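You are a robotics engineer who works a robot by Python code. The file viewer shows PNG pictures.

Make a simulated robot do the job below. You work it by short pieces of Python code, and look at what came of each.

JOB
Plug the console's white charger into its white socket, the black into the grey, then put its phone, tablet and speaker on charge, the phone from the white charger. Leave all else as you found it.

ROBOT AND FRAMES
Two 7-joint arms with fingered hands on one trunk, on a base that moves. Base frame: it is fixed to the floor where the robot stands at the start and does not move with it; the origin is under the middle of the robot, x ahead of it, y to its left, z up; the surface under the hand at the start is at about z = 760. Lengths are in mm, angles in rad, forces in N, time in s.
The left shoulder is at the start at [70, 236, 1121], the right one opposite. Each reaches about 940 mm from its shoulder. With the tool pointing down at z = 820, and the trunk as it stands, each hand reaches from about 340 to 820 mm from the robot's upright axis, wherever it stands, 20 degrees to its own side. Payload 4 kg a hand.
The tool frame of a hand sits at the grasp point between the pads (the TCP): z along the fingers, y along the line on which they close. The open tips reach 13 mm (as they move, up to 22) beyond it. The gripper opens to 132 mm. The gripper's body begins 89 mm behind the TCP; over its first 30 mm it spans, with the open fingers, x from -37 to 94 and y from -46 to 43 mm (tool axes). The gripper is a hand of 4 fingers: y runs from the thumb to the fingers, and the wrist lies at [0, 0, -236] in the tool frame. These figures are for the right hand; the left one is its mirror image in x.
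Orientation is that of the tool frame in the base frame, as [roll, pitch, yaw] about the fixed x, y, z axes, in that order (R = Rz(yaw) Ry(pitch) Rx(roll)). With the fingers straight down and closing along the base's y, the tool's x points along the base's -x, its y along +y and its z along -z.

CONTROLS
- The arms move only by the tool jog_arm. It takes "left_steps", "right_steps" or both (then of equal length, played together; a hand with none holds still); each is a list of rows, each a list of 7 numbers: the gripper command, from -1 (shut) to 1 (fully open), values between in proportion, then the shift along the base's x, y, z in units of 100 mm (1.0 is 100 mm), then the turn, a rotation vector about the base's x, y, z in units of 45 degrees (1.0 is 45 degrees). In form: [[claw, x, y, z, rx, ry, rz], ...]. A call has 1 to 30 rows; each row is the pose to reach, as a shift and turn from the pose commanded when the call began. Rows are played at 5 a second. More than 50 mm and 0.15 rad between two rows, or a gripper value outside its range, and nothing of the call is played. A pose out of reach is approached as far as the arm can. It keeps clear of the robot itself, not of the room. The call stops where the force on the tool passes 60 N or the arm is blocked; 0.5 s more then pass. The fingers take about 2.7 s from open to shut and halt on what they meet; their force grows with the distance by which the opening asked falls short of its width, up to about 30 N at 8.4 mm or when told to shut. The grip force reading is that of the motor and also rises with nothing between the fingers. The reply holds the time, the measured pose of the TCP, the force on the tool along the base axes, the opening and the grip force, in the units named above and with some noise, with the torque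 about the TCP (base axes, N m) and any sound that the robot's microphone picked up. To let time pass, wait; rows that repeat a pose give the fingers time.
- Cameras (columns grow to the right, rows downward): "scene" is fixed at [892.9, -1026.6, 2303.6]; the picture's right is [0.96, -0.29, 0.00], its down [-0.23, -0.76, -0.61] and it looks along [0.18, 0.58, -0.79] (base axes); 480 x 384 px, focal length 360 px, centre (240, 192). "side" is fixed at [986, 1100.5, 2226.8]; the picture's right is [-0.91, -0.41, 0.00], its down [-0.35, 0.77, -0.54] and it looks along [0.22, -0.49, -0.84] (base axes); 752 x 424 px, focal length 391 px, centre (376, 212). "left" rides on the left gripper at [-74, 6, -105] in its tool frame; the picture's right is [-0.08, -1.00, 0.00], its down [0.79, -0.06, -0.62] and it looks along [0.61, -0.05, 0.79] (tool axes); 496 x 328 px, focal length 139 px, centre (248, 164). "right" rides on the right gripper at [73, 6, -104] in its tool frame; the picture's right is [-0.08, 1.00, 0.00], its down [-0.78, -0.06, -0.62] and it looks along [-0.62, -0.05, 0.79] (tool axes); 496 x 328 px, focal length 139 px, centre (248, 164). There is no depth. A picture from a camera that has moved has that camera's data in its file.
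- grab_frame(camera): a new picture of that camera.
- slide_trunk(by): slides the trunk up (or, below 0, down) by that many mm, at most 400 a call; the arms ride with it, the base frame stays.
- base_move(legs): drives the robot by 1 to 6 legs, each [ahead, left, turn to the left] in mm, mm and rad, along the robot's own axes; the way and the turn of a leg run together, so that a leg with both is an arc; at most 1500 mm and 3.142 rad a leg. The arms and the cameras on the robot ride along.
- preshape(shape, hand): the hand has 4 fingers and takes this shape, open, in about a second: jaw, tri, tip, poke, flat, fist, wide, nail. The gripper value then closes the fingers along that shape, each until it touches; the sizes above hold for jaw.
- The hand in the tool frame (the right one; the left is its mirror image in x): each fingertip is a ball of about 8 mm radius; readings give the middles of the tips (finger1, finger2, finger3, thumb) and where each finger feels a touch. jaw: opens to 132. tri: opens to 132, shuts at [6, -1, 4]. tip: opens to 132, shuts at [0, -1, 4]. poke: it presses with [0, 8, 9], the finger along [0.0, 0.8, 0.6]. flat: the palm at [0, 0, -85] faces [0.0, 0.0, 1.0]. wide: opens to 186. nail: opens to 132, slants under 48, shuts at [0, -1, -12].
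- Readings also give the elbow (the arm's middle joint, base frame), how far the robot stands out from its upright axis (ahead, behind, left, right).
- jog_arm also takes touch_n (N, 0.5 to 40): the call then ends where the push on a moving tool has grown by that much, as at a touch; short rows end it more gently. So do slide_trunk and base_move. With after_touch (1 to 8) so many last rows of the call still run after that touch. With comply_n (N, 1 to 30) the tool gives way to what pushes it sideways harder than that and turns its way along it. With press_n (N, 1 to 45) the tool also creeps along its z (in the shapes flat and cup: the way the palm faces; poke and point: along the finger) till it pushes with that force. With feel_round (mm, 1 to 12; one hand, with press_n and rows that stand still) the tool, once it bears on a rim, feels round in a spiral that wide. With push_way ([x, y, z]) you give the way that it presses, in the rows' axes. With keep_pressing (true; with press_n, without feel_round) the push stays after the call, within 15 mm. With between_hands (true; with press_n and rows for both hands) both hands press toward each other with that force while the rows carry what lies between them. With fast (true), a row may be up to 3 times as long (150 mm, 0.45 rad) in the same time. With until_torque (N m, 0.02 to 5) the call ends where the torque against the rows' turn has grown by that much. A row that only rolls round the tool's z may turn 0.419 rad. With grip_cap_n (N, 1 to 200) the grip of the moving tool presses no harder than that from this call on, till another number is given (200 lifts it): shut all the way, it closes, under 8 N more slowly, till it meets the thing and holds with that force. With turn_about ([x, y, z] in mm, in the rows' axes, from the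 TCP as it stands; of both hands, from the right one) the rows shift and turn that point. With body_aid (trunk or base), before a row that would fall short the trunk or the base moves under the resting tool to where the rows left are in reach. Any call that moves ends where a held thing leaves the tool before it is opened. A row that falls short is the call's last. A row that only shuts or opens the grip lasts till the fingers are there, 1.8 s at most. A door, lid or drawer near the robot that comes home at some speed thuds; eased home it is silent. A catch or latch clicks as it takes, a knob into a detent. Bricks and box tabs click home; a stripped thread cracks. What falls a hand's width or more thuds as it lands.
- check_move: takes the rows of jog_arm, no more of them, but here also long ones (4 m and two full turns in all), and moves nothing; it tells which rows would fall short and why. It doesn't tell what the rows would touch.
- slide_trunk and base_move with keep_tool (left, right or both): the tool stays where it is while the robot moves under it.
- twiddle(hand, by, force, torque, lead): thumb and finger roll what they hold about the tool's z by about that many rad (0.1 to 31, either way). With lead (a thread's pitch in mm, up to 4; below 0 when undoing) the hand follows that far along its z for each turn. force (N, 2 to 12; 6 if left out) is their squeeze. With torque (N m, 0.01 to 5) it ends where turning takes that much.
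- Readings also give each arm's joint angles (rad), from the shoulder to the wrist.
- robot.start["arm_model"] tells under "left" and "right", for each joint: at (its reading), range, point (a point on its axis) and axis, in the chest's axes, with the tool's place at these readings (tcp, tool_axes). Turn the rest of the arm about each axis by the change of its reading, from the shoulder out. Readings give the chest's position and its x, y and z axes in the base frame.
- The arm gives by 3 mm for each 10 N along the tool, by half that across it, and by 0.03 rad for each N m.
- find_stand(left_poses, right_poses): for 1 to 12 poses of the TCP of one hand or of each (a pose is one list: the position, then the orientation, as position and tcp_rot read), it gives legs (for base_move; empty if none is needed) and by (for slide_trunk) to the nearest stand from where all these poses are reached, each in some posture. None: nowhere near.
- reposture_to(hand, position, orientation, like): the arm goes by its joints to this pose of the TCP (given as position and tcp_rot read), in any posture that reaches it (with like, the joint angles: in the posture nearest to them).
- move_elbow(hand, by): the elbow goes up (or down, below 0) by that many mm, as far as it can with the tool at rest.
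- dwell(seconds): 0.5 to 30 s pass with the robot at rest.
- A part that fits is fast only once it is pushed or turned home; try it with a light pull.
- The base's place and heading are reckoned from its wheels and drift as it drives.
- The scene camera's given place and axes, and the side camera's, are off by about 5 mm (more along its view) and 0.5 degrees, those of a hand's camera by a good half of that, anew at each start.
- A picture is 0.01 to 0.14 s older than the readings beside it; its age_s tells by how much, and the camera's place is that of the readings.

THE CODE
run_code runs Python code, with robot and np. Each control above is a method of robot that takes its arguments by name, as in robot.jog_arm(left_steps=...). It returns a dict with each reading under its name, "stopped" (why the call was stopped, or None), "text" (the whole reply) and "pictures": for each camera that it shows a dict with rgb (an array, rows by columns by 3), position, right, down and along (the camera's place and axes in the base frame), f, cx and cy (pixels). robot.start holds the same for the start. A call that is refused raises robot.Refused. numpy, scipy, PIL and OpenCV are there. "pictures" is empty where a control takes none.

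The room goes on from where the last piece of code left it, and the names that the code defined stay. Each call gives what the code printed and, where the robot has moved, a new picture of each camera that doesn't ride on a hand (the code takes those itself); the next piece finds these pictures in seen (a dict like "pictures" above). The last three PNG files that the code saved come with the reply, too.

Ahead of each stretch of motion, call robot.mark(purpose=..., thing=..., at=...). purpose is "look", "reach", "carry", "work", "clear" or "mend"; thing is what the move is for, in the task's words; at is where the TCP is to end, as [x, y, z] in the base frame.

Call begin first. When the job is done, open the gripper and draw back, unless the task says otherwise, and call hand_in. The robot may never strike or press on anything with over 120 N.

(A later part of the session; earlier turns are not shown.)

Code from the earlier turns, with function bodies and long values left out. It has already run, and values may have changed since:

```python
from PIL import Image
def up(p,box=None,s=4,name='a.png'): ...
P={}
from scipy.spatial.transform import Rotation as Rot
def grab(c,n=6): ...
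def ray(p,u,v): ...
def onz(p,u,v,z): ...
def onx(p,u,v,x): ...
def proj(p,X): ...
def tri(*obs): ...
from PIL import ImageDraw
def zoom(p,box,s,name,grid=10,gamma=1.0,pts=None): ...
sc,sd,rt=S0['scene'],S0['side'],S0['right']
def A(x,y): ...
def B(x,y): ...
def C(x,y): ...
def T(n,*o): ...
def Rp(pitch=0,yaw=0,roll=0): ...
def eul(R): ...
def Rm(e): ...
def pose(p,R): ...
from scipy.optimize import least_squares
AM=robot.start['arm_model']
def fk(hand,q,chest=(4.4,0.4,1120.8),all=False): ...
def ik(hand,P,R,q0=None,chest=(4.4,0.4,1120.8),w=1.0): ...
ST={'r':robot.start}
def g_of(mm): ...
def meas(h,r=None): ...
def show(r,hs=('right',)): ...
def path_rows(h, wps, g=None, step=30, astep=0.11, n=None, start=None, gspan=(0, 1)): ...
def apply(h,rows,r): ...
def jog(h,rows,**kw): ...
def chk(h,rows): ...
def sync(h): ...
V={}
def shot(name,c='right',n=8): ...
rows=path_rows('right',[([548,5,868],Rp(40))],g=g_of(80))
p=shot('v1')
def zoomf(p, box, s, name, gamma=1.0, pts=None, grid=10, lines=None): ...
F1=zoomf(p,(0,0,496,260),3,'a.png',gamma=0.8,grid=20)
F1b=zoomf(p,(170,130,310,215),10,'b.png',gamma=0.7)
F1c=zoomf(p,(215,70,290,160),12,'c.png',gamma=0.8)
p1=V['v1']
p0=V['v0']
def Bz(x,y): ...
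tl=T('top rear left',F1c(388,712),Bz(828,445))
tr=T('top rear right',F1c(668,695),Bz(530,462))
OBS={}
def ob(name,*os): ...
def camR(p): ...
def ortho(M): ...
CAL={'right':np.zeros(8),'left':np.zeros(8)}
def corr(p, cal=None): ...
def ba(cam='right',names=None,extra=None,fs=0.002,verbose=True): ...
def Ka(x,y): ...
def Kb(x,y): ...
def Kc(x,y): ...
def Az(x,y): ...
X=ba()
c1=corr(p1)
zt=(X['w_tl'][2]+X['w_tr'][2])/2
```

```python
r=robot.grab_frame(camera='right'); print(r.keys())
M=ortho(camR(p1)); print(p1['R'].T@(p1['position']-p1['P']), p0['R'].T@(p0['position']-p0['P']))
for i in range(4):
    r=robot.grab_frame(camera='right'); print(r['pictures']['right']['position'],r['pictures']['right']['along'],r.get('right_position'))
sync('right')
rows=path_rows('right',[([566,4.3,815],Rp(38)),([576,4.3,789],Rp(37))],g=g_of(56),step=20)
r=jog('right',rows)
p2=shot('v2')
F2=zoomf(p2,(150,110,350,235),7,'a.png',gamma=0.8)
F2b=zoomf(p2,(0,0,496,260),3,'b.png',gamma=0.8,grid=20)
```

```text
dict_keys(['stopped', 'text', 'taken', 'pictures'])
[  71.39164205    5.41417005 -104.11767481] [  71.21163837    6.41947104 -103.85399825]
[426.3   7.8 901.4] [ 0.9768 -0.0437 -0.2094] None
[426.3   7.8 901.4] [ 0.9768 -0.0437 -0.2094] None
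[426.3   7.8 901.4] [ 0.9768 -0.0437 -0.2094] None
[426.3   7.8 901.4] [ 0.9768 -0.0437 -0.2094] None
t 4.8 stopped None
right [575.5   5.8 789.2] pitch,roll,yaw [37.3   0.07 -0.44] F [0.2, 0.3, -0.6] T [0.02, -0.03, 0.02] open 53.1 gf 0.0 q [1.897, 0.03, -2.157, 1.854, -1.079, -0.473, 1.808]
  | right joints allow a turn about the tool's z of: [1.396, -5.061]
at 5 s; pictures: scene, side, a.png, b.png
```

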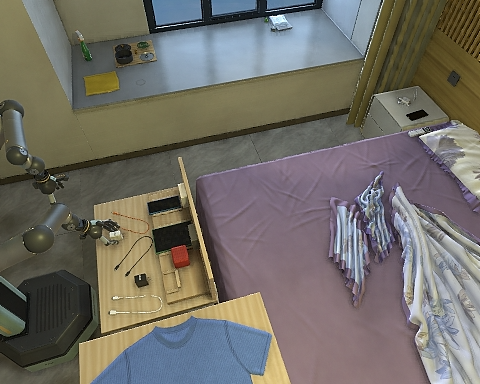

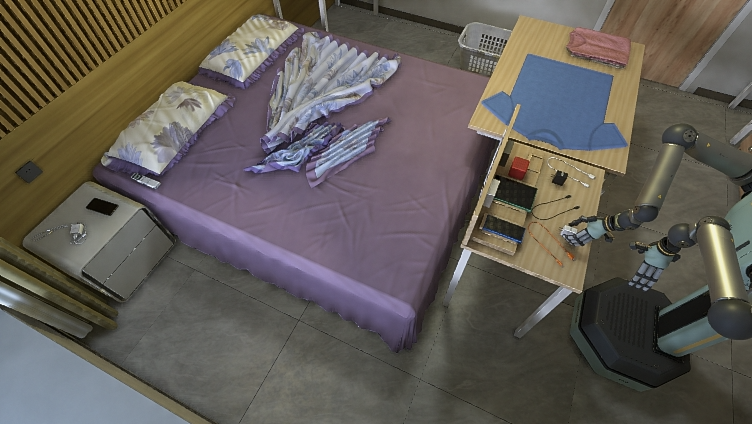

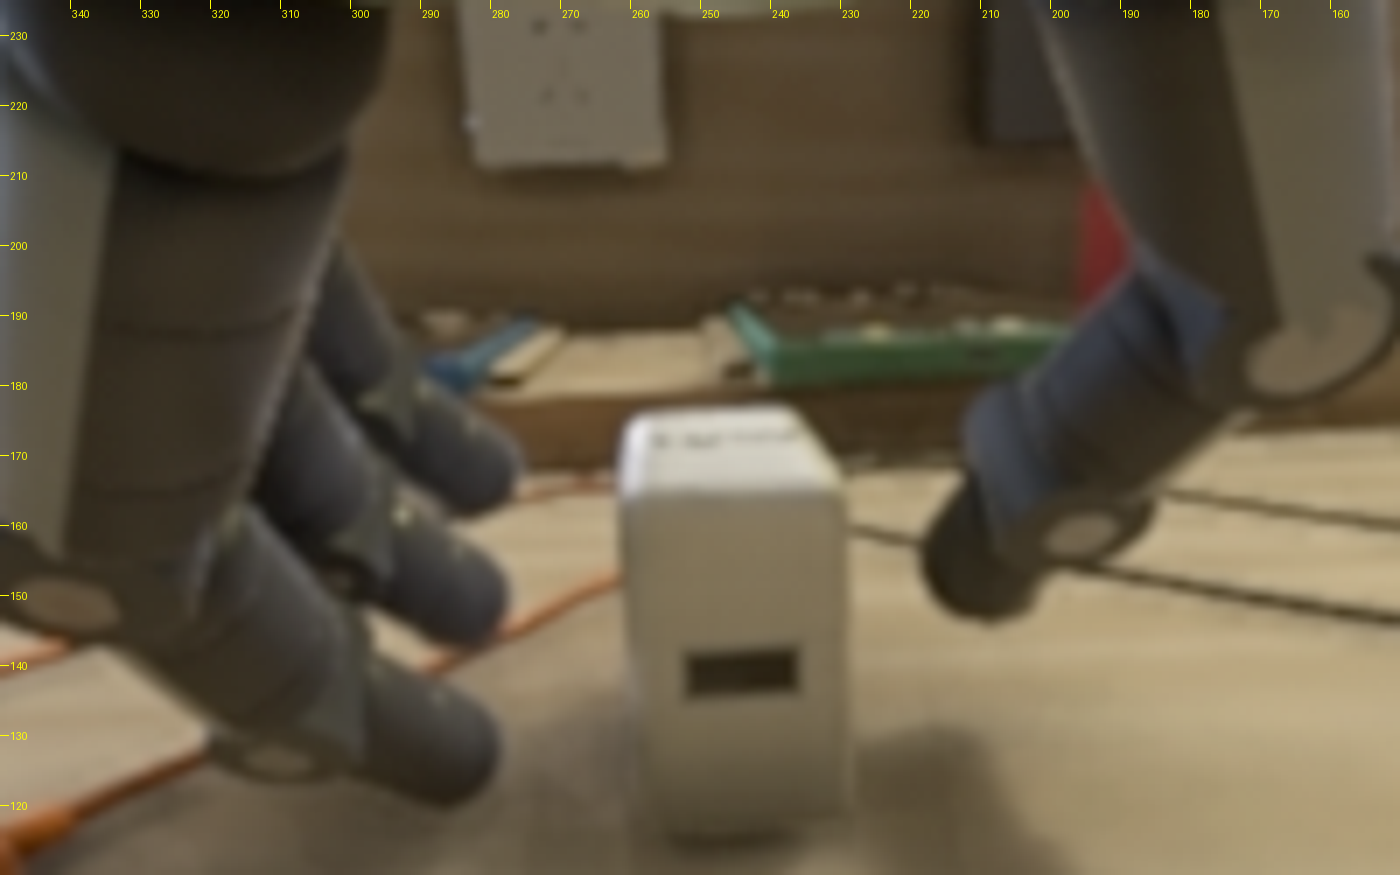

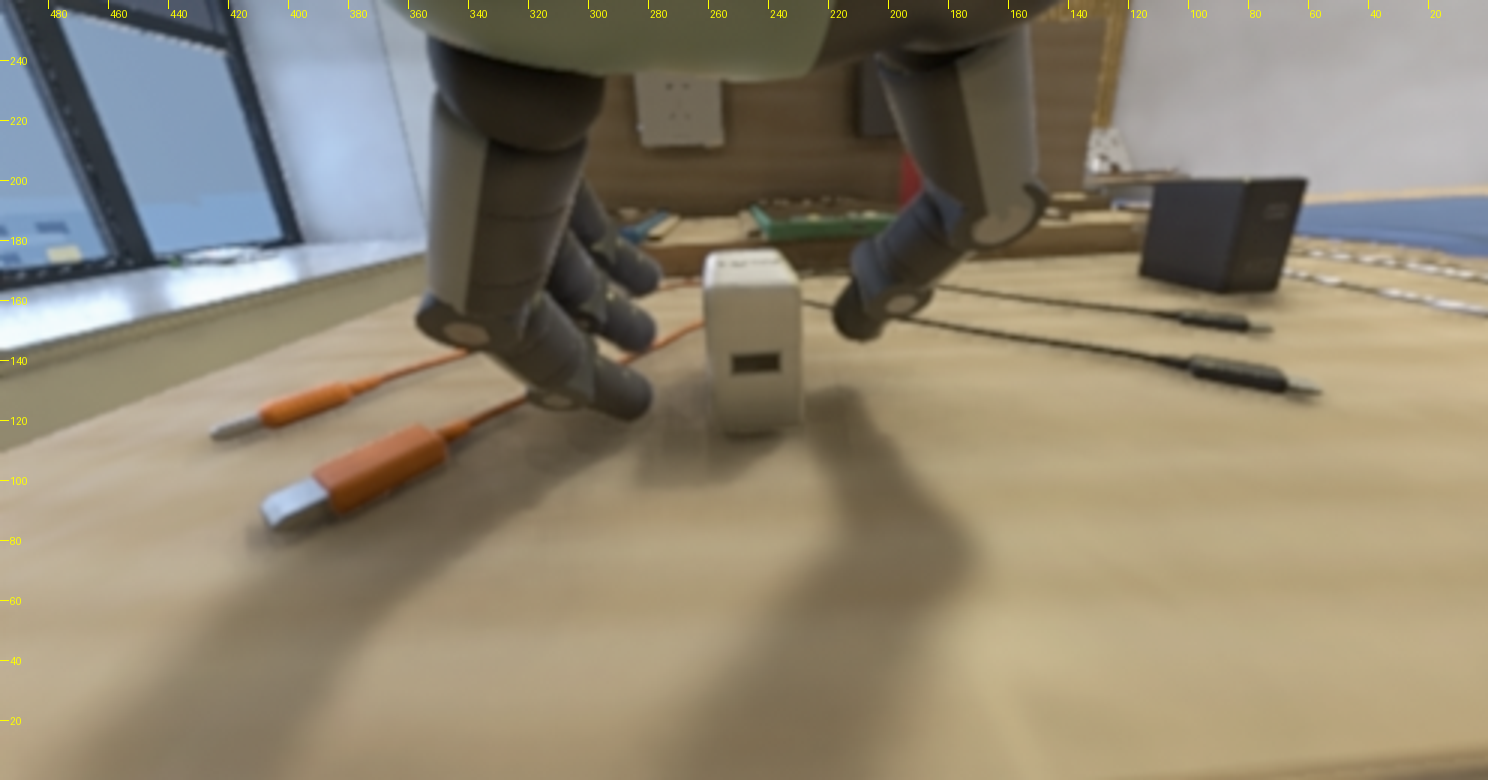

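```python
print(ST['r']['right_fingertips'])
G2=zoomf(p2,(350,75,435,140),14,'a.png')
G2b=zoomf(p2,(50,120,125,205),14,'b.png',gamma=0.6)
tips=[p2['P']+p2['R']@np.array(t) for t in ST['r']['right_fingertips']]
print(np.round(tips,1))
G2c=zoomf(corr(p2),(200,110,305,185),12,'c.png',gamma=0.7,pts=tips+[X['w_tl'],X['w_tr'],X['w_port']])
for k in V: print(k,(V[k]['R'].T@(V[k]['position']-V[k]['P'])).round(2),np.degrees(Rot.from_matrix(V[k]['R'].T@ortho(camR(V[k]))).as_rotvec()).round(2))
```

```text
[[22.7, 36.3, 4.9], [0.2, 35.9, 5.0], [-23.5, 36.4, 5.0], [1.3, -33.9, 3.0]]
[[560.7  42.2 771.6]
 [578.6  41.7 785.1]
 [597.5  42.  799.5]
 [576.  -28.1 786. ]]
v0 [  71.21    6.42 -103.85] [-28.9  -31.23  90.52]
v1 [  71.39    5.41 -104.12] [-28.88 -31.25  90.58]
v2 [  72.35    5.53 -102.63] [-29.02 -31.06  90.55]
at 5 s; pictures: a.png, b.png, c.png
```

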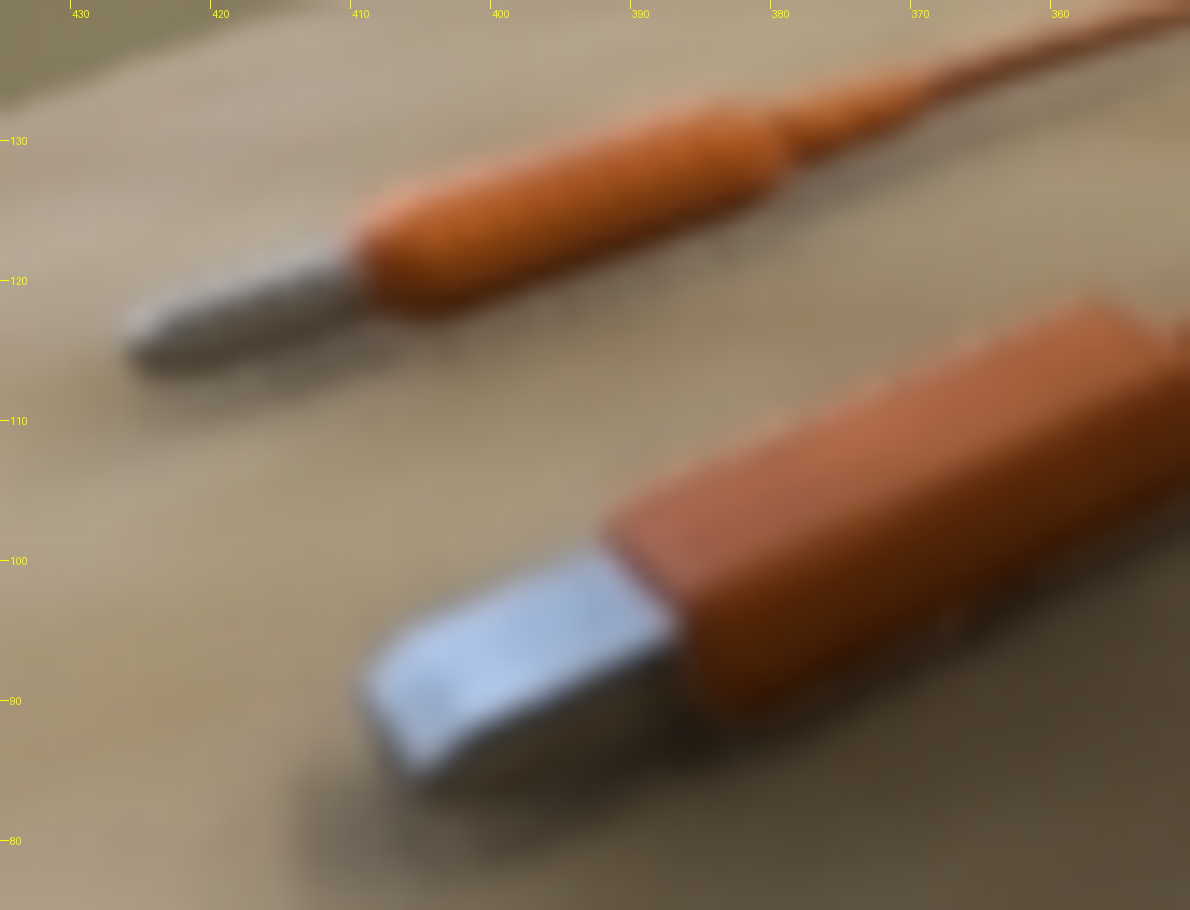

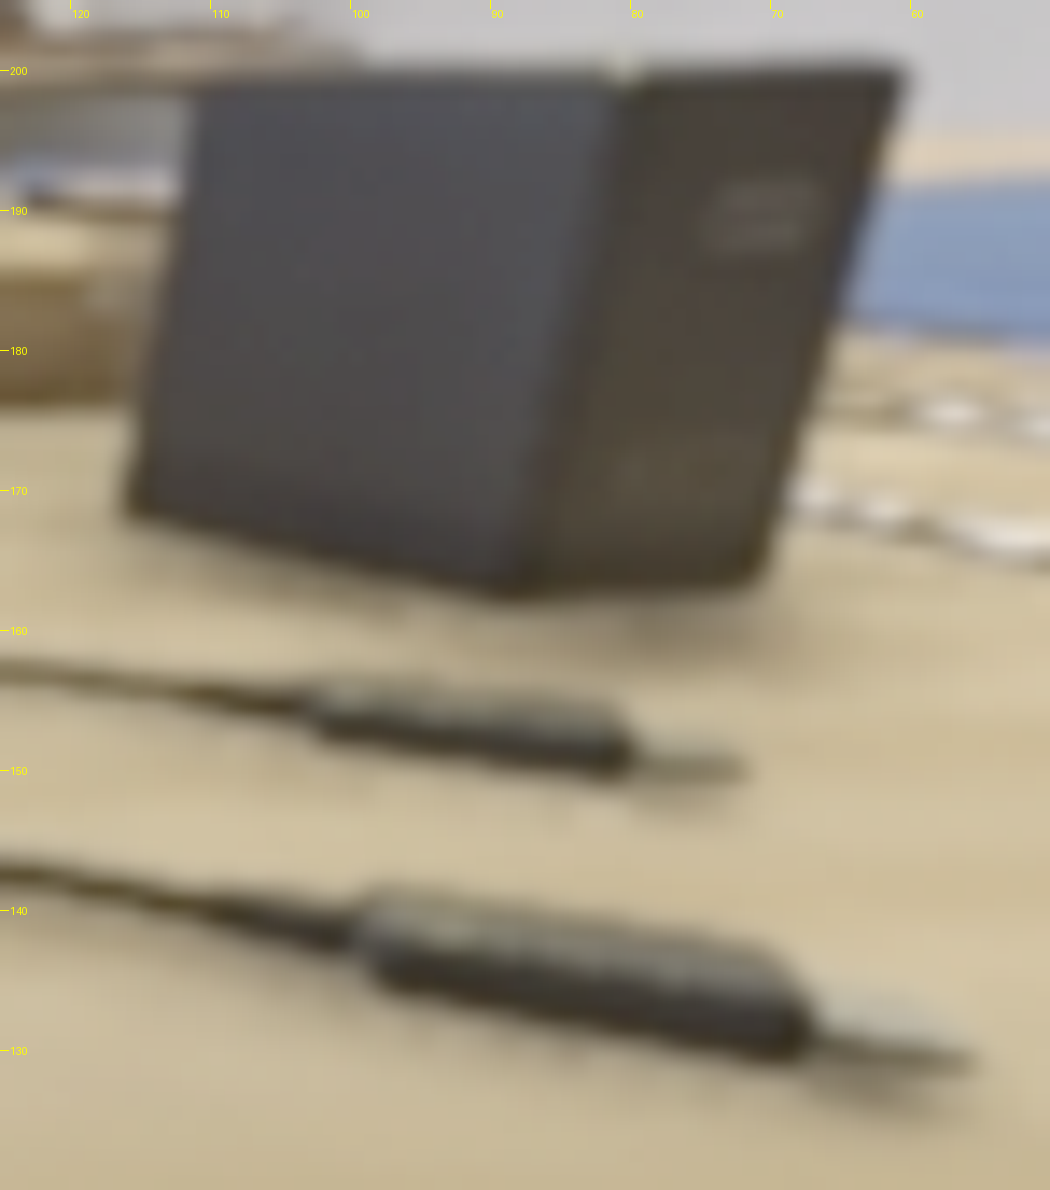

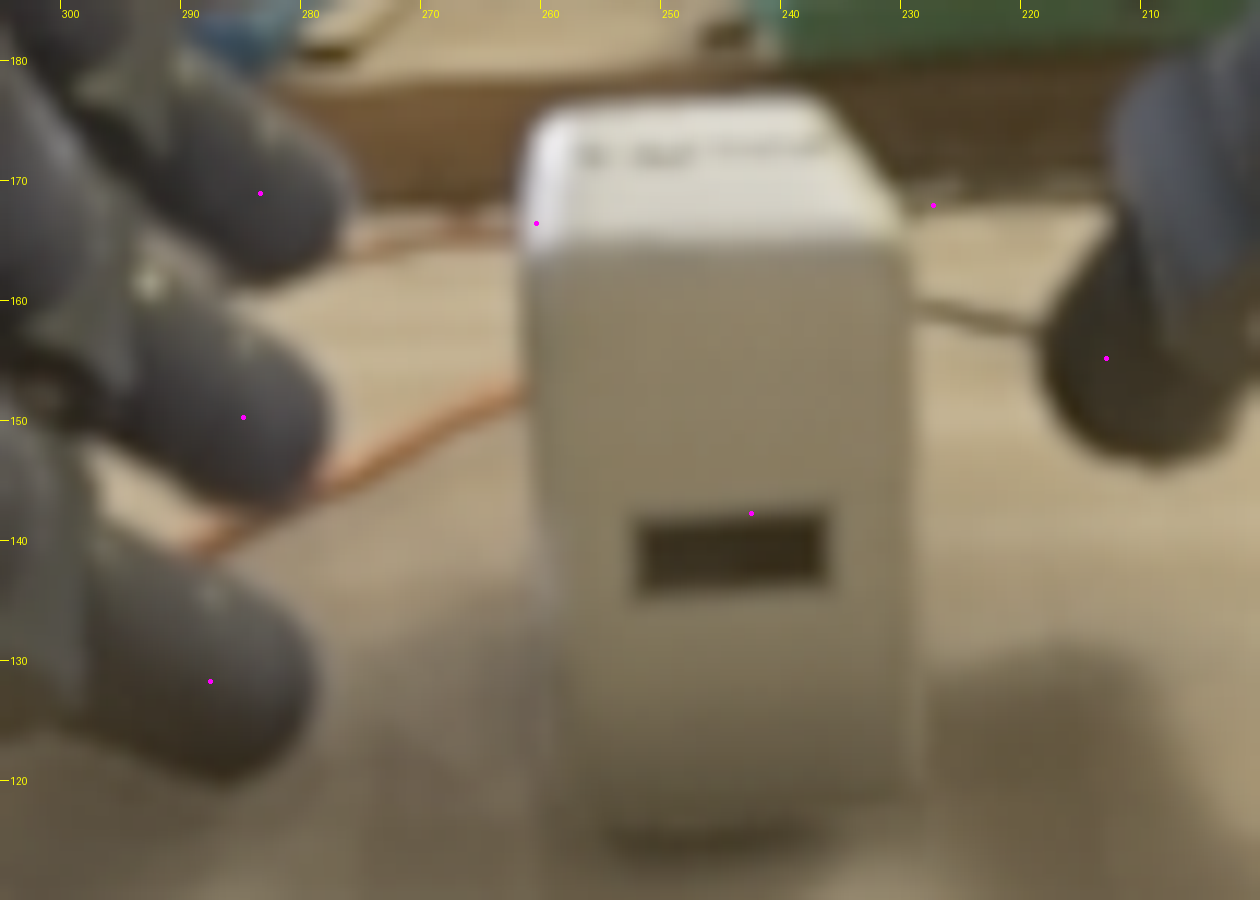

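```python
def raw(o,p): return (p,o[1],o[2])
ob('w_tl',raw(G2c(520,255),p2)); ob('w_tr',raw(G2c(908,235),p2)); ob('w_port',raw(G2c(732,553),p2))
ob('oS',G2(572,212)); ob('oStip',G2(135,345)); ob('b1',G2b(585,975)); ob('b2',G2b(465,725))
ob('k_tl',G2b(622,80)); ob('k_tr',G2b(910,62)); ob('k_bl',G2b(520,600)); ob('k_br',G2b(765,585)); ob('k_c',G2b(760,215))
ob('tab_l',F2(775,350)); ob('tab_rail',F2(738,372))
ob('oA_c1',Kb(750,735),G2(685,605)); ob('oA_c2',Kb(645,640),G2(598,525)); ob('oA_c3',Kb(1000,378),G2(1095,293)); ob('oA_c4',Kb(575,900),G2(418,775))
ob('ws_bl',F1b(328,330),F2(477,168)); ob('ws_br',F1b(575,313),F2(667,165)); ob('ws_h1',F1b(410,155),F2(540,27)); ob('ws_h2',F1b(460,153),F2(579,26))
ob('ws_h3',F1b(425,238),F2(547,96)); ob('ws_h4',F1b(465,237),F2(582,97)); ob('gs_bl',F1b(990,295),F2(990,143)); ob('ph_rail',F1b(368,668),F2(505,380))
TIPOBS=[(p2,np.array(t),G2c(*xy)[1:]) for t,xy in zip(ST['r']['right_fingertips'][:3],[(215,685),(245,422),(266,207)])]
def corr(p,cal=None,d=None):
    if 'cam' not in p: return p
    c=(CAL[p['cam']] if cal is None else cal).copy()
    d=p.get('d',np.zeros(6)) if d is None else d
    c[:6]+=d
    M=ortho(camR(p)); q=dict(p); q.pop('cam')
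    q['position']=np.array(p['position'])+M@c[:3]; M=M@Rot.from_rotvec(c[3:6]).as_matrix()
    q['right'],q['down'],q['along']=M.T; q['f']=p['f']*(1+c[6]); return q
def ba(cam='right',names=None,extra=None,fs=0.002,verbose=True,sp=0.4,sr=0.002,tips=True):
    names=[n for n in (names or OBS) if len(OBS[n])>=2]
    X0=np.array([tri(*[(corr(p),u,v) for p,u,v in OBS[n]])[0] for n in names])
    vs=list({id(p):p for n in names for p,u,v in OBS[n] if p.get('cam')==cam}.values()); nv=len(vs)
    def f(x):
        c=np.r_[x[:7],0]; D=x[7:7+6*nv].reshape(-1,6); X=x[7+6*nv:].reshape(-1,3); res=[x[:3]/np.array([2.7,2.7,5]),x[3:6]/0.005,[x[6]/fs],(D[:,:3]/sp).ravel(),(D[:,3:]/sr).ravel()]
        cache={id(p):corr(p,c,D[i]) for i,p in enumerate(vs)}
        for n,Xi in zip(names,X):
            for p,u,v in OBS[n]:
                if id(p) not in cache: cache[id(p)]=corr(p)
                res.append((proj(cache[id(p)],Xi)-[u,v])/0.4)
        if tips:
          for p,t,uv in TIPOBS:
            if p['cam']==cam: res.append((proj(corr(p,c,np.zeros(6)),p['P']+p['R']@t)-uv)/1.2)
        if extra: res.append(extra(dict(zip(names,X)),c))
        return np.concatenate(res)
    s=least_squares(f,np.r_[CAL[cam][:7],np.zeros(6*nv),X0.ravel()],loss='soft_l1',x_scale='jac',max_nfev=40)
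    CAL[cam]=np.r_[s.x[:7],0]; cov=np.linalg.inv(s.jac.T@s.jac); sdv=np.sqrt(np.diag(cov))
    print('cost',round(s.cost,1),'cal',s.x[:3].round(2),np.degrees(s.x[3:6]).round(3),s.x[6].round(4),'sd',sdv[:3].round(2),np.degrees(sdv[3:6]).round(2))
    for i,p in enumerate(vs):
        p['d']=s.x[7+6*i:13+6*i]; print(' view',[k for k in V if V[k] is p],p['d'][:3].round(2),np.degrees(p['d'][3:]).round(2))
    out=dict(zip(names,s.x[7+6*nv:].reshape(-1,3))); so=dict(zip(names,sdv[7+6*nv:].reshape(-1,3)))
    if verbose:
        for n in names: print(n,out[n].round(1),so[n].round(1),[np.round(proj(corr(p),out[n])-[u,v],1).tolist() for p,u,v in OBS[n]])
    return out
X=ba()
X=ba(fs=0.02,verbose=False)
X=ba(verbose=False)
```

```text
cost 16.4 cal [ 0.04  2.74 -7.35] [0.107 0.001 0.049] -0.0003 sd [0.89 1.03 2.06] [0.26 0.17 0.23]
 view ['v1'] [ 0.49 -0.32 -0.22] [ 0.08  0.05 -0.  ]
 view ['v0'] [-0.06  0.03  0.03] [ 0.03  0.   -0.02]
 view ['v2'] [-0.33  0.33  0.15] [-0.11 -0.05  0.03]
w_tl [556.   17.1 804.3] [1.9 0.9 1.2] [[0.0, -0.1], [-0.2, -0.0], [0.0, 0.1]]
w_tr [556.   -8.9 803.9] [1.9 0.9 1.2] [[0.4, -0.1], [0.1, 0.1], [-0.3, 0.0]]
w_port [554.4   4.2 782.9] [2.  0.9 1.3] [[0.2, -0.4], [-0.2, 0.1], [-0.0, 0.2]]
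oA [548.5 103.5 764.8] [2.3 1.6 1.8] [[-0.1, -0.1], [0.1, 0.1]]
oS [586.5 155.8 764.7] [2.4 1.9 1.5] [[-0.0, -0.1], [-0.1, 0.1], [0.1, 0.1]]
oStip [569.4 166.3 765.9] [2.5 2.2 1.5] [[0.2, 0.1], [0.5, -0.4], [-0.3, -0.1]]
b1 [ 562.7 -153.   762.3] [1.9 1.4 1.6] [[-0.1, 0.0], [-0.1, -0.5], [0.2, 0.1]]
b2 [ 607.6 -199.8  761.7] [1.9 1.6 1.8] [[0.2, 0.0], [0.0, 0.1], [-0.2, -0.0]]
k_tl [ 646.8 -252.1  816.8] [1.8 1.8 2. ] [[0.1, 0.4], [0.1, 0.0], [-0.2, -0.3]]
k_tr [ 644.6 -281.3  817.6] [1.8 1.9 2. ] [[-0.4, -0.0], [0.2, 0.1], [0.1, -0.0]]
k_bl [ 644.2 -251.7  760.1] [2. 2. 2.] [[0.2, 0.3], [-0.2, -0.4], [-0.0, -0.1]]
k_br [ 644.7 -282.   760. ] [2.  2.  2.1] [[-0.1, -0.1], [0.0, 0.1], [0.1, 0.1]]
k_c [ 642.2 -265.5  802.5] [1.9 1.9 2. ] [[-0.0, -0.1], [0.2, 0.4], [-0.1, -0.0]]
tab_l [759.7 -25.3 798.5] [3.4 1.5 2.3] [[-0.0, -0.3], [-1.1, -0.1], [0.6, 0.6]]
tab_rail [769.8 -15.2 789.5] [2.8 1.3 1.8] [[0.1, 0.1], [-0.1, -0.1], [0.0, 0.0]]
oA_c1 [536.9 104.9 767.5] [2.4 1.7 1.6] [[0.0, -0.0], [-0.0, 0.0]]
oA_c2 [544.8 116.3 766.8] [2.5 1.9 1.6] [[-0.2, 0.2], [0.1, -0.1]]
oA_c3 [561.1 101.1 769. ] [2.6 1.7 1.7] [[0.0, -0.0], [-0.0, 0.0]]
oA_c4 [529.8 111.3 764.9] [2.3 1.7 1.6] [[0.0, -0.0], [-0.0, 0.0]]
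ws_bl [914.3  85.7 868.3] [14.1  2.9  2.2] [[-0.1, 0.0], [0.1, -0.0]]
ws_br [ 9.412e+02 -7.000e-01  8.677e+02] [15.6  2.   2.4] [[0.1, 0.0], [-0.1, 0.0]]
ws_h1 [922.3  53.  926.6] [13.5  2.3  2.7] [[-0.1, 0.0], [0.1, -0.0]]
ws_h2 [922.7  35.8 926.5] [13.5  2.   2.7] [[-0.1, 0.0], [0.1, -0.0]]
ws_h3 [921.6  51.4 898.1] [13.9  2.3  2.3] [[0.3, -0.0], [-0.2, 0.0]]
ws_h4 [926.3  36.8 897.7] [14.2  2.   2.4] [[0.0, -0.0], [-0.0, 0.0]]
gs_bl [ 912.6 -148.3  868.4] [13.5  4.9  2.4] [[0.1, 0.0], [-0.1, -0.0]]
ph_rail [767.6  60.7 791.5] [8.  1.8 2.4] [[-0.1, 0.0], [0.1, -0.0]]
cost 16.2 cal [ 0.13  2.67 -6.62] [ 0.072 -0.034  0.074] -0.0053 sd [0.91 1.01 2.4 ] [0.26 0.18 0.23]
 view ['v1'] [ 0.53 -0.32 -0.2 ] [ 0.06  0.06 -0.01]
 view ['v0'] [-0.09  0.03  0.06] [ 0.03 -0.02 -0.01]
 view ['v2'] [-0.28  0.36  0.11] [-0.1  -0.04  0.03]
cost 16.4 cal [ 0.04  2.74 -7.35] [0.107 0.001 0.049] -0.0003 sd [0.89 1.03 2.06] [0.26 0.17 0.23]
 view ['v1'] [ 0.49 -0.32 -0.22] [ 0.08  0.05 -0.  ]
 view ['v0'] [-0.06  0.03  0.03] [ 0.03  0.   -0.02]
 view ['v2'] [-0.33  0.33  0.15] [-0.11 -0.05  0.03]
at 5 s; pictures: none, as the robot has not moved
```

```python
r=jog('right',[[-1,0,0,0,0,0,0],[-1,0,0,0,0,0,0]])
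print(r['text'])
p3=shot('v3')
F3=zoomf(p3,(180,105,320,205),9,'a.png',gamma=0.8)
```

```text
t 6.7 stopped None
right [578.1   5.7 789.9] pitch,roll,yaw [37.3   0.12 -0.4 ] F [-0.4, -0.7, 0.0] T [-0.02, 0.04, 0.02] open 24.2 gf 30.5 q [1.895, 0.03, -2.159, 1.852, -1.077, -0.475, 1.806]
  | left_mean force: [-0.14, 0.0, 0.2]
  | right_mean force: [-0.15, 0.0, 0.09]
  | right_touch: [[23.6, 14.9, 4.5], [0.4, 15.5, 5.0], [-23.2, 14.0, 4.7], [-0.1, -12.7, 3.5]]
  | right joints allow a turn about the tool's z of: [1.396, -5.061]
t: 6.7
left_position: [370.8, 178.2, 946.1]
left_tcp_rot: [-3.141, -0.001, 3.141]
left_force: [0.2, 0.8, 0.2]
left_mean force: [-0.14, 0.0, 0.2]
left_torque: [-0.02, 0.0, 0.0]
left_opening: 131.8
left_grasp_force: 0.0
left_shape: jaw
left_fingertips: [[-22.3, 74.0, 4.8], [0.8, 74.0, 4.9], [23.2, 74.2, 4.4], [-0.7, -76.3, 4.4]]
left_joint angles: [2.162, 0.778, -1.707, 2.379, -1.461, 0.492, -1.543]
left_elbow: [295.0, 456.6, 1266.1]
right_position: [578.1, 5.7, 789.9]
right_tcp_rot: [3.139, 0.651, 3.133]
right_force: [-0.4, -0.7, 0.0]
right_mean force: [-0.15, 0.0, 0.09]
right_torque: [-0.02, 0.04, 0.02]
right_opening: 24.2
right_grasp_force: 30.5
right_shape: jaw
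right_fingertips: [[22.9, 21.2, 5.0], [0.0, 19.3, 4.5], [-22.4, 20.2, 4.5], [0.6, -18.7, 3.6]]
right_touch: [[23.6, 14.9, 4.5], [0.4, 15.5, 5.0], [-23.2, 14.0, 4.7], [-0.1, -12.7, 3.5]]
right_joint angles: [1.895, 0.03, -2.159, 1.852, -1.077, -0.475, 1.806]
right_elbow: [405.2, -217.4, 1215.4]
right joints allow a turn about the tool's z of: [1.396, -5.061]
trunk travel left (down, up): [-600.0, 340.0]
robot x, y, heading: [0.9, -0.8, -0.0]
stands out: [612.0, 288.0, 529.0, 306.0]
chest position: [3.6, 1.5, 1118.9]
chest axes: [[1.0, 0.0, -0.0035], [0.0, 1.0, -0.001], [0.0035, 0.001, 1.0]]
at 7 s; pictures: scene, side, a.png
```

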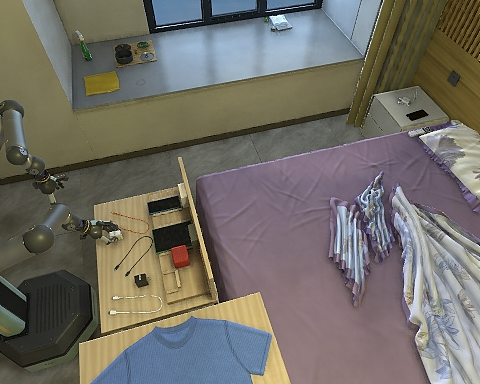

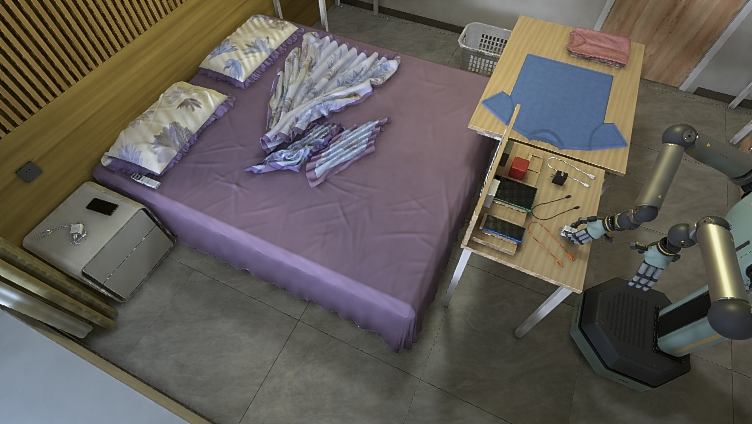

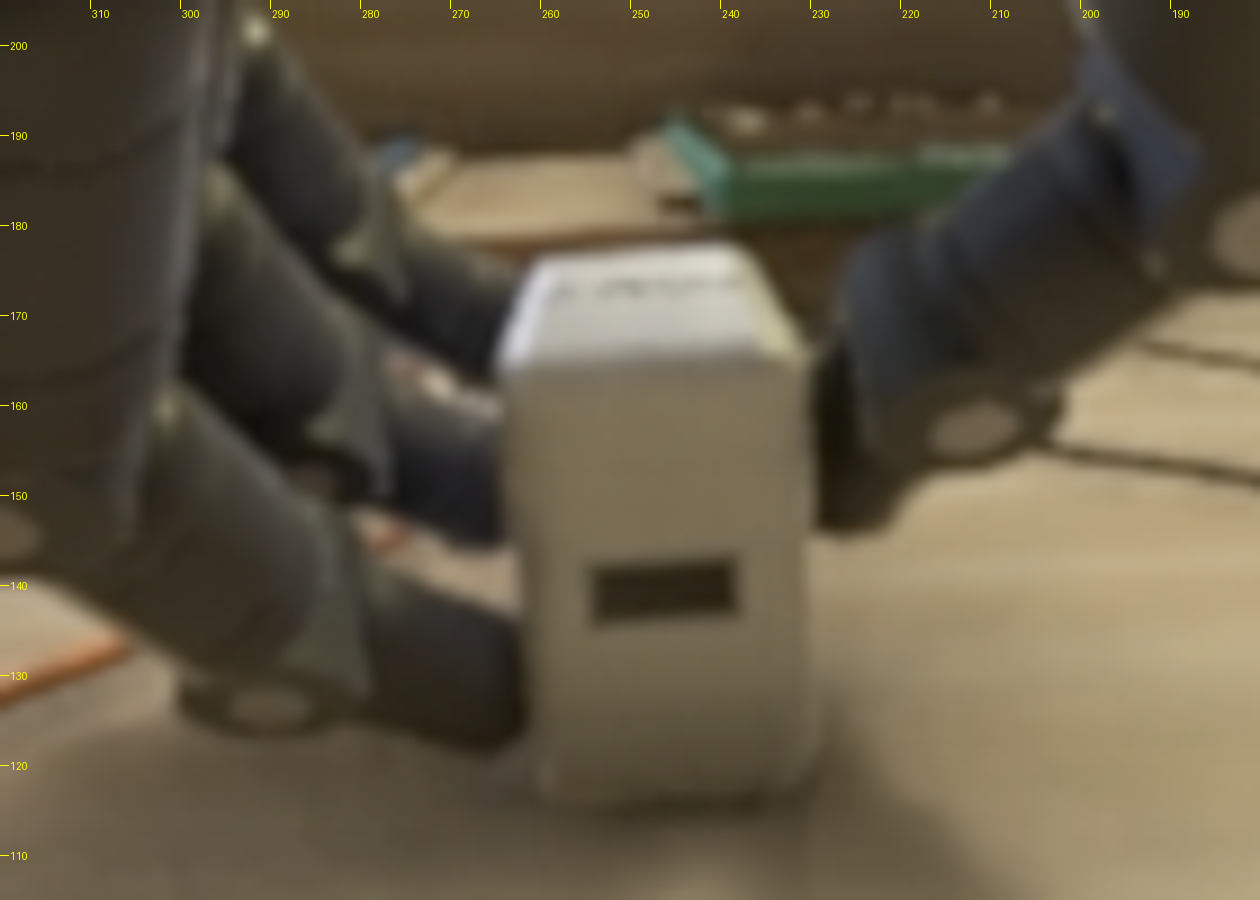

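```python
L0=P['left']
print('leg',onz(L0,735/3,128/3,0).round(0),'others',onz(L0,1036/3,155/3,0).round(0),onz(L0,1052/3,215/3,0).round(0))
c0=corr(p0)
print('front edge',onz(c0,304/3,229/3,760).round(1),onz(c0,760/3,194/3,760).round(1),onz(c0,1449/3,151/3,760).round(1))
print('black prong',[onx(corr(p2),*G2b(105,295)[1:],x).round(1) for x in (700,705,710)], T('prong',(corr(p2),*G2b(105,295)[1:]),(corr(p1),*Ka(120,345)[1:])))
for k in V: print(k,V[k]['position'],V[k]['P'],(V[k]['R'].T@(V[k]['position']-V[k]['P'])).round(2),np.degrees(Rot.from_matrix(V[k]['R'].T@ortho(camR(V[k]))).as_rotvec()).round(2))
TT={'ws':([895,44,932],Rp(37)),'bc':([665,-265,795],Rp(40)),'bcpre':([630,-265,850],Rp(40)),'gs':([895,-194,930],Rp(40)),
 'whiteA':([530,-358,775],Rp(0,179)),'blk':([563,-152,775],Rp(0,220)),'phone':([740,113,810],Rp(0)),'usbW':([855,44,938],Rp(0)),'usbG':([855,-194,955],Rp(0)),'tab':([740,-90,810],Rp(0))}
qa=np.array(AM['right']['at']); qb=qa.copy(); qb[6]-=3.14
for bx,by,dz in [(190,0,50),(190,50,0),(190,50,60),(200,70,60),(210,50,80),(200,50,120)]:
    ch=(4.4+bx,by,1120.8+dz)
    print(bx,by,dz,{k:(lambda r:(round(r[1]),round(float(r[2]),2)))(ik('right',np.array(p,float),R,chest=ch,q0=qb if k in('whiteA','blk') else qa)) for k,(p,R) in TT.items()})
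```

```text
leg [497. 205.   0.] others [ 503. -386.    0.] [ 411. -470.    0.]
front edge [ 469.7 -429.9  760. ] [ 473.8 -147.6  760. ] [484.  241.2 760. ]
prong [ 715.6 -270.3  785.6] [[0.1, 0.0], [-0.1, -0.0]]
black prong [array([ 700. , -253.9,  788.2]), array([ 705. , -259.2,  787.4]), array([ 710. , -264.5,  786.5])] [ 715.64256898 -270.26555787  785.57025913]
v0 [ 463.5 -156.4 1056.4] [ 534.5 -162.8  952.4] [  71.21    6.42 -103.85] [-28.9  -31.23  90.52]
v1 [426.3   7.8 901.4] [547.9   2.9 867.4] [  71.39    5.41 -104.12] [-28.88 -31.25  90.58]
v2 [455.8  12.2 827. ] [575.5   5.8 789.2] [  72.35    5.53 -102.63] [-29.02 -31.06  90.55]
v3 [456.7  11.8 826.7] [578.1   5.7 789.9] [  74.31    5.32 -102.86] [-28.9  -31.18  90.72]
190 0 50 {'ws': (0, 0.38), 'bc': (0, 0.14), 'bcpre': (12, 0.0), 'gs': (0, 0.5), 'whiteA': (0, 0.22), 'blk': (0, 0.27), 'phone': (0, 0.14), 'usbW': (0, 0.02), 'usbG': (0, 0.25), 'tab': (0, 0.3)}
190 50 0 {'ws': (0, 0.35), 'bc': (0, 0.08), 'bcpre': (21, 0.0), 'gs': (0, 0.5), 'whiteA': (0, 0.03), 'blk': (0, 0.17), 'phone': (0, 0.3), 'usbW': (0, 0.12), 'usbG': (0, 0.18), 'tab': (0, 0.3)}
190 50 60 {'ws': (0, 0.42), 'bc': (0, 0.18), 'bcpre': (1, 0.0), 'gs': (0, 0.47), 'whiteA': (0, 0.22), 'blk': (0, 0.26), 'phone': (0, 0.29), 'usbW': (0, 0.19), 'usbG': (0, 0.24), 'tab': (0, 0.3)}
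200 70 60 {'ws': (0, 0.41), 'bc': (0, 0.17), 'bcpre': (2, 0.0), 'gs': (0, 0.47), 'whiteA': (0, 0.19), 'blk': (0, 0.22), 'phone': (0, 0.3), 'usbW': (0, 0.29), 'usbG': (0, 0.24), 'tab': (0, 0.3)}
210 50 80 {'ws': (0, 0.38), 'bc': (0, 0.17), 'bcpre': (5, 0.0), 'gs': (0, 0.46), 'whiteA': (0, 0.27), 'blk': (0, 0.24), 'phone': (0, 0.3), 'usbW': (0, 0.28), 'usbG': (0, 0.27), 'tab': (0, 0.31)}
200 50 120 {'ws': (0, 0.43), 'bc': (0, 0.29), 'bcpre': (0, 0.09), 'gs': (0, 0.42), 'whiteA': (0, 0.3), 'blk': (0, 0.34), 'phone': (0, 0.29), 'usbW': (0, 0.25), 'usbG': (0, 0.29), 'tab': (0, 0.37)}
at 7 s; pictures: none, as the robot has not moved
```

```python
for z in (50,120,200):
    print(z,[onz(L0,x/3,y/3,z).round(0)[:2].tolist() for x,y in [(775,277),(880,281),(935,378),(695,355)]])
for z in (0,):
    print([onz(L0,x/3,y/3,z).round(0)[:2].tolist() for x,y in [(726,128),(744,128)]], onz(sd,519,337,0).round(0))
zoom(sd,(490,260,720,410),5,'a.png',gamma=0.7)
```

```text
50 [[257.0, 101.0], [267.0, -128.0], [60.0, -328.0], [72.0, 274.0]]
120 [[270.0, 107.0], [280.0, -107.0], [87.0, -292.0], [98.0, 267.0]]
200 [[285.0, 114.0], [294.0, -82.0], [118.0, -251.0], [128.0, 260.0]]
[[496.0, 222.0], [498.0, 188.0]] [501. 220.   0.]
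at 7 s; pictures: a.png
```

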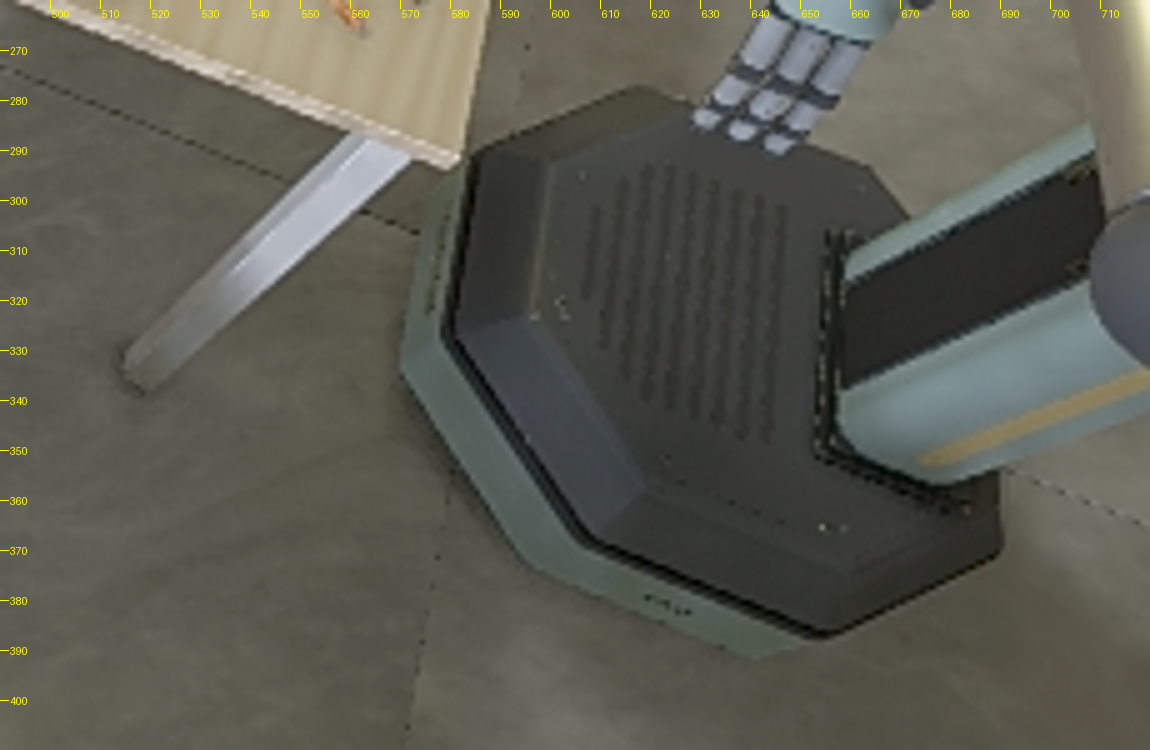

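```python
def after(r):
    ST['r']=r
    for h in ['left','right']: sync(h)
    show(r,('left','right')); print(r['robot x, y, heading'],r['chest position'])
robot.mark(purpose='carry',thing='white charger',at=[893,45,932])
r=robot.slide_trunk(by=95); after(r)
r=robot.base_move(legs=[[175,42,0]]); after(r)
p4=shot('v4')
F4=zoomf(p4,(180,105,320,235),9,'a.png',gamma=0.8)
F4b=zoomf(p4,(0,0,496,260),3,'b.png',gamma=0.8,grid=20)
```

```text
t 8.4 stopped None
left [ 370.1  178.1 1041. ] pitch,roll,yaw [-0.17 -0.03 -0.03] F [0.5, -0.4, -0.3] T [0.02, 0.01, 0.01] open 131.8 gf 0.1 q [2.159, 0.778, -1.707, 2.382, -1.461, 0.489, -1.539]
right [577.5   5.3 883.2] pitch,roll,yaw [37.3   0.07 -0.44] F [0.3, 0.0, -0.7] T [0.04, -0.03, -0.01] open 24.4 gf 30.0 q [1.895, 0.026, -2.162, 1.848, -1.072, -0.473, 1.808]
  | right_touch: [[22.4, 14.2, 5.0], [0.2, 14.5, 5.1], [-23.1, 14.1, 4.5], [-0.7, -13.1, 3.5]]
[0.9, -0.8, -0.0] [4.3, 2.1, 1214.6]
t 10.6 stopped None
left [ 546.1  221.2 1041.2] pitch,roll,yaw [-0.06 -0.03  0.03] F [0.4, 0.0, -0.1] T [0.02, 0.01, 0.01] open 131.8 gf 0.0 q [2.159, 0.778, -1.705, 2.381, -1.461, 0.49, -1.539]
right [752.5  49.4 884.1] pitch,roll,yaw [37.3   0.12 -0.4 ] F [-0.9, -0.4, -0.8] T [-0.02, 0.0, -0.01] open 24.4 gf 30.0 q [1.897, 0.026, -2.161, 1.852, -1.073, -0.473, 1.81]
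  | right_touch: [[22.7, 16.1, 5.3], [-0.2, 15.3, 4.3], [-22.5, 13.8, 5.4], [0.7, -12.8, 3.3]]
[175.2, 44.7, 0.002] [179.5, 44.3, 1215.6]
at 11 s; pictures: scene, side, a.png, b.png
```

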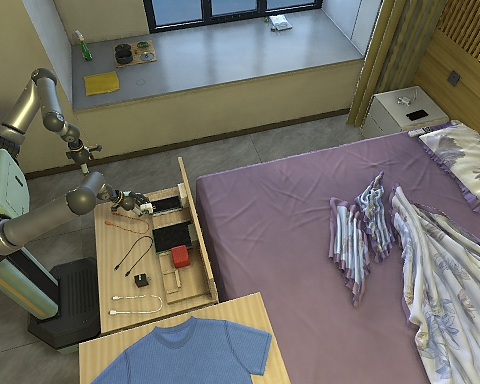

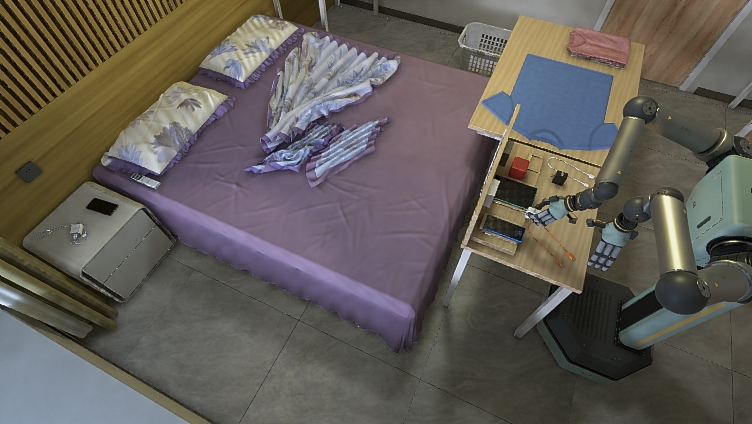

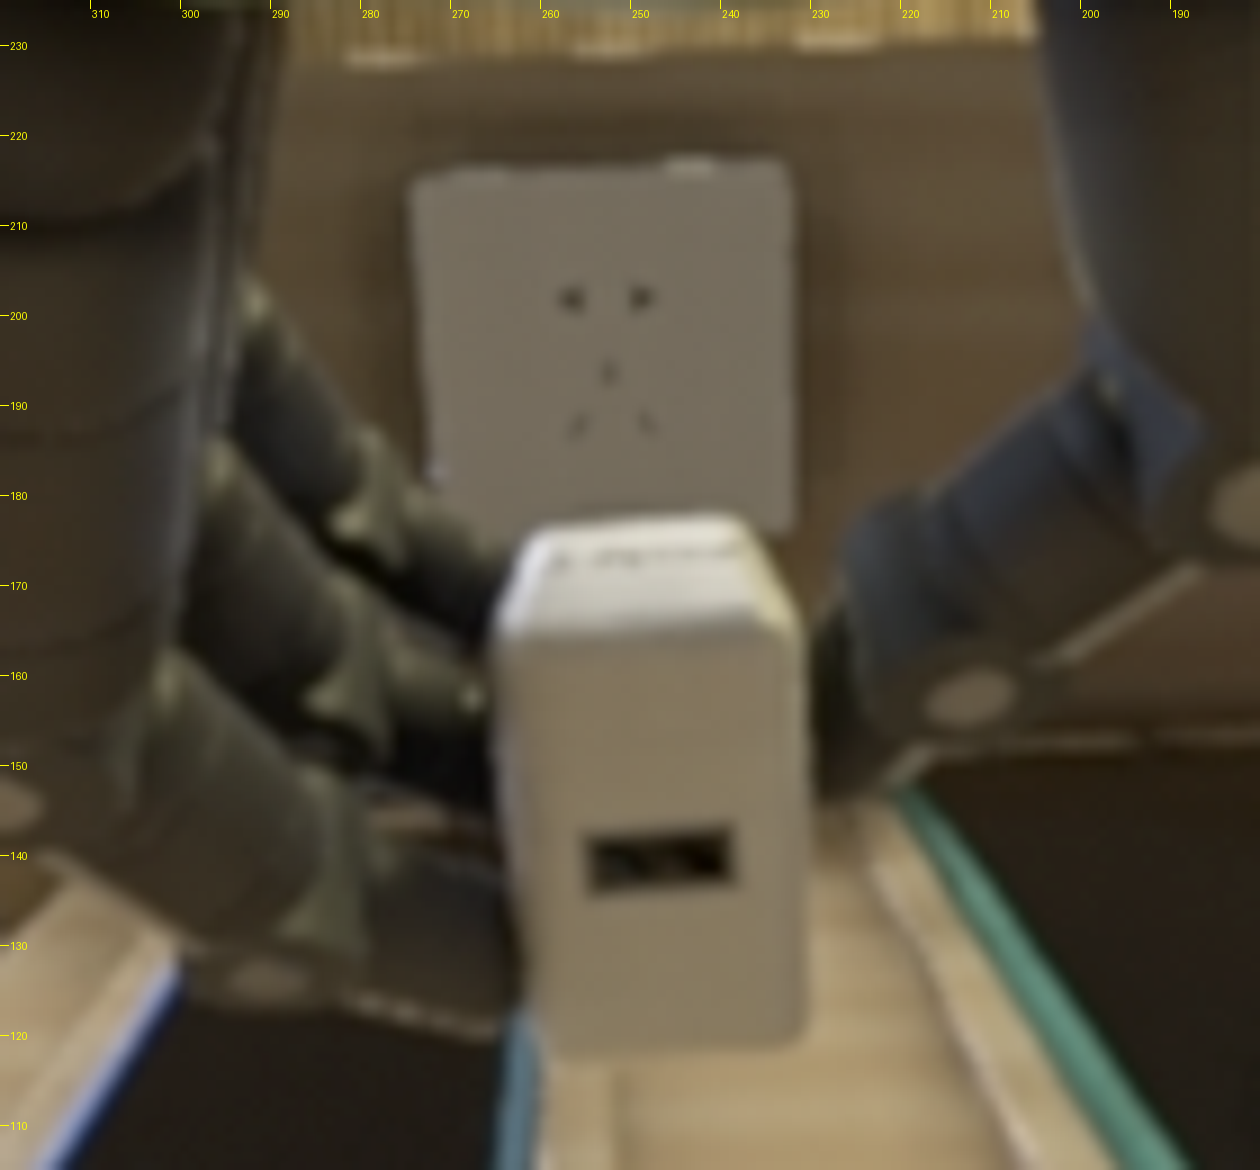

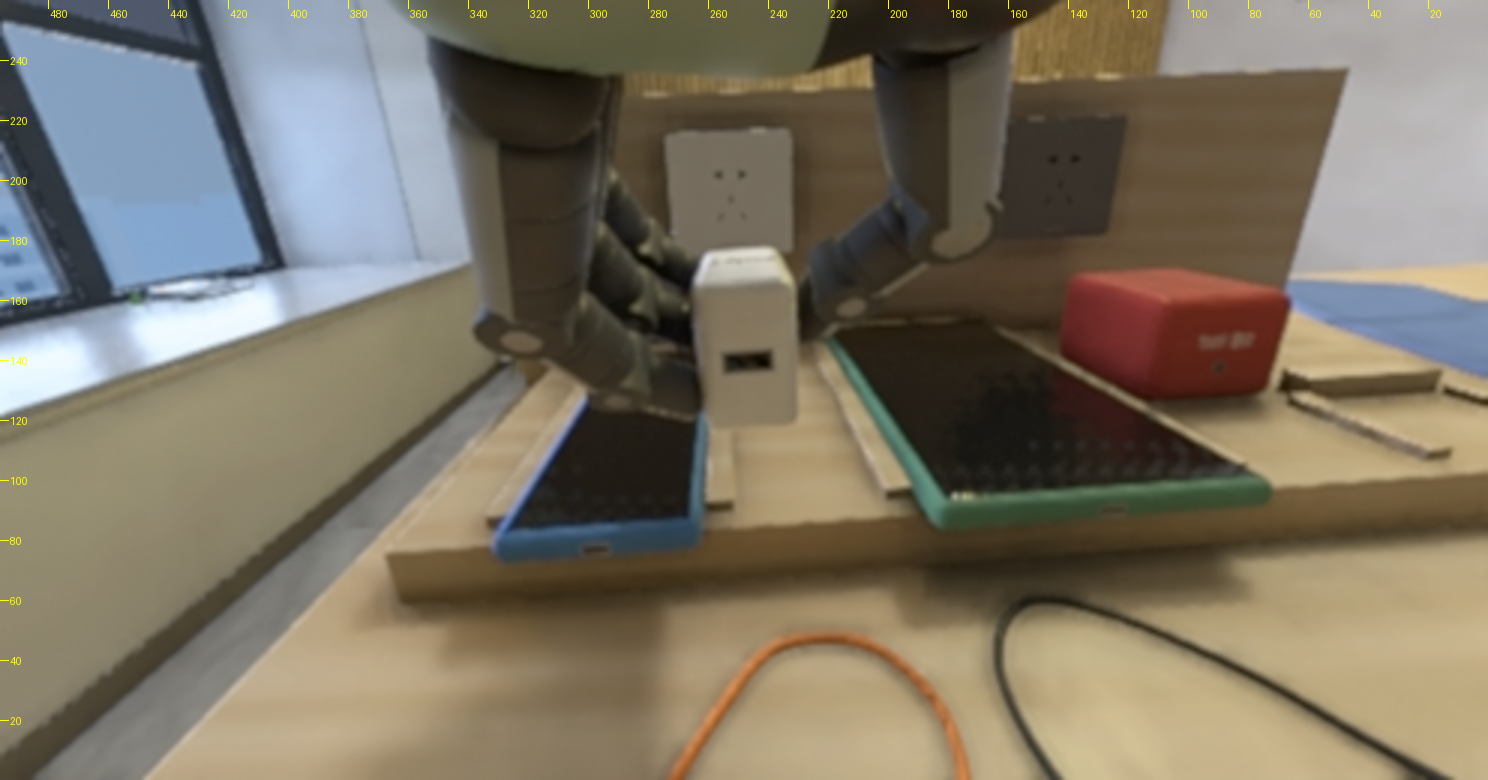

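```python
rows=path_rows('right',[([843,45,900],Rp(37.3,-1.2,0.1))],step=25)
r=jog('right',rows)
p5=shot('v5')
F5=zoomf(p5,(195,110,305,235),10,'a.png',gamma=0.7)
F5b=zoomf(p5,(0,0,496,260),3,'b.png',gamma=0.8,grid=20)
F4c=zoomf(p4,(40,120,180,245),9,'c.png',gamma=0.6)
```

```text
t 12.3 stopped None
right [842.4  46.7 900.6] pitch,roll,yaw [ 3.707e+01  3.000e-02 -8.200e-01] F [0.1, 0.6, 0.0] T [0.0, -0.02, -0.01] open 24.0 gf 30.1 q [1.88, 0.047, -2.178, 1.564, -0.953, -0.339, 1.529]
  | right_touch: [[22.9, 14.8, 5.5], [0.1, 14.2, 4.3], [-22.5, 14.6, 5.1], [0.2, -12.5, 3.2]]
  | right joints allow a turn about the tool's z of: [1.92, -4.712]
at 12 s; pictures: scene, side, a.png, b.png, c.png
```

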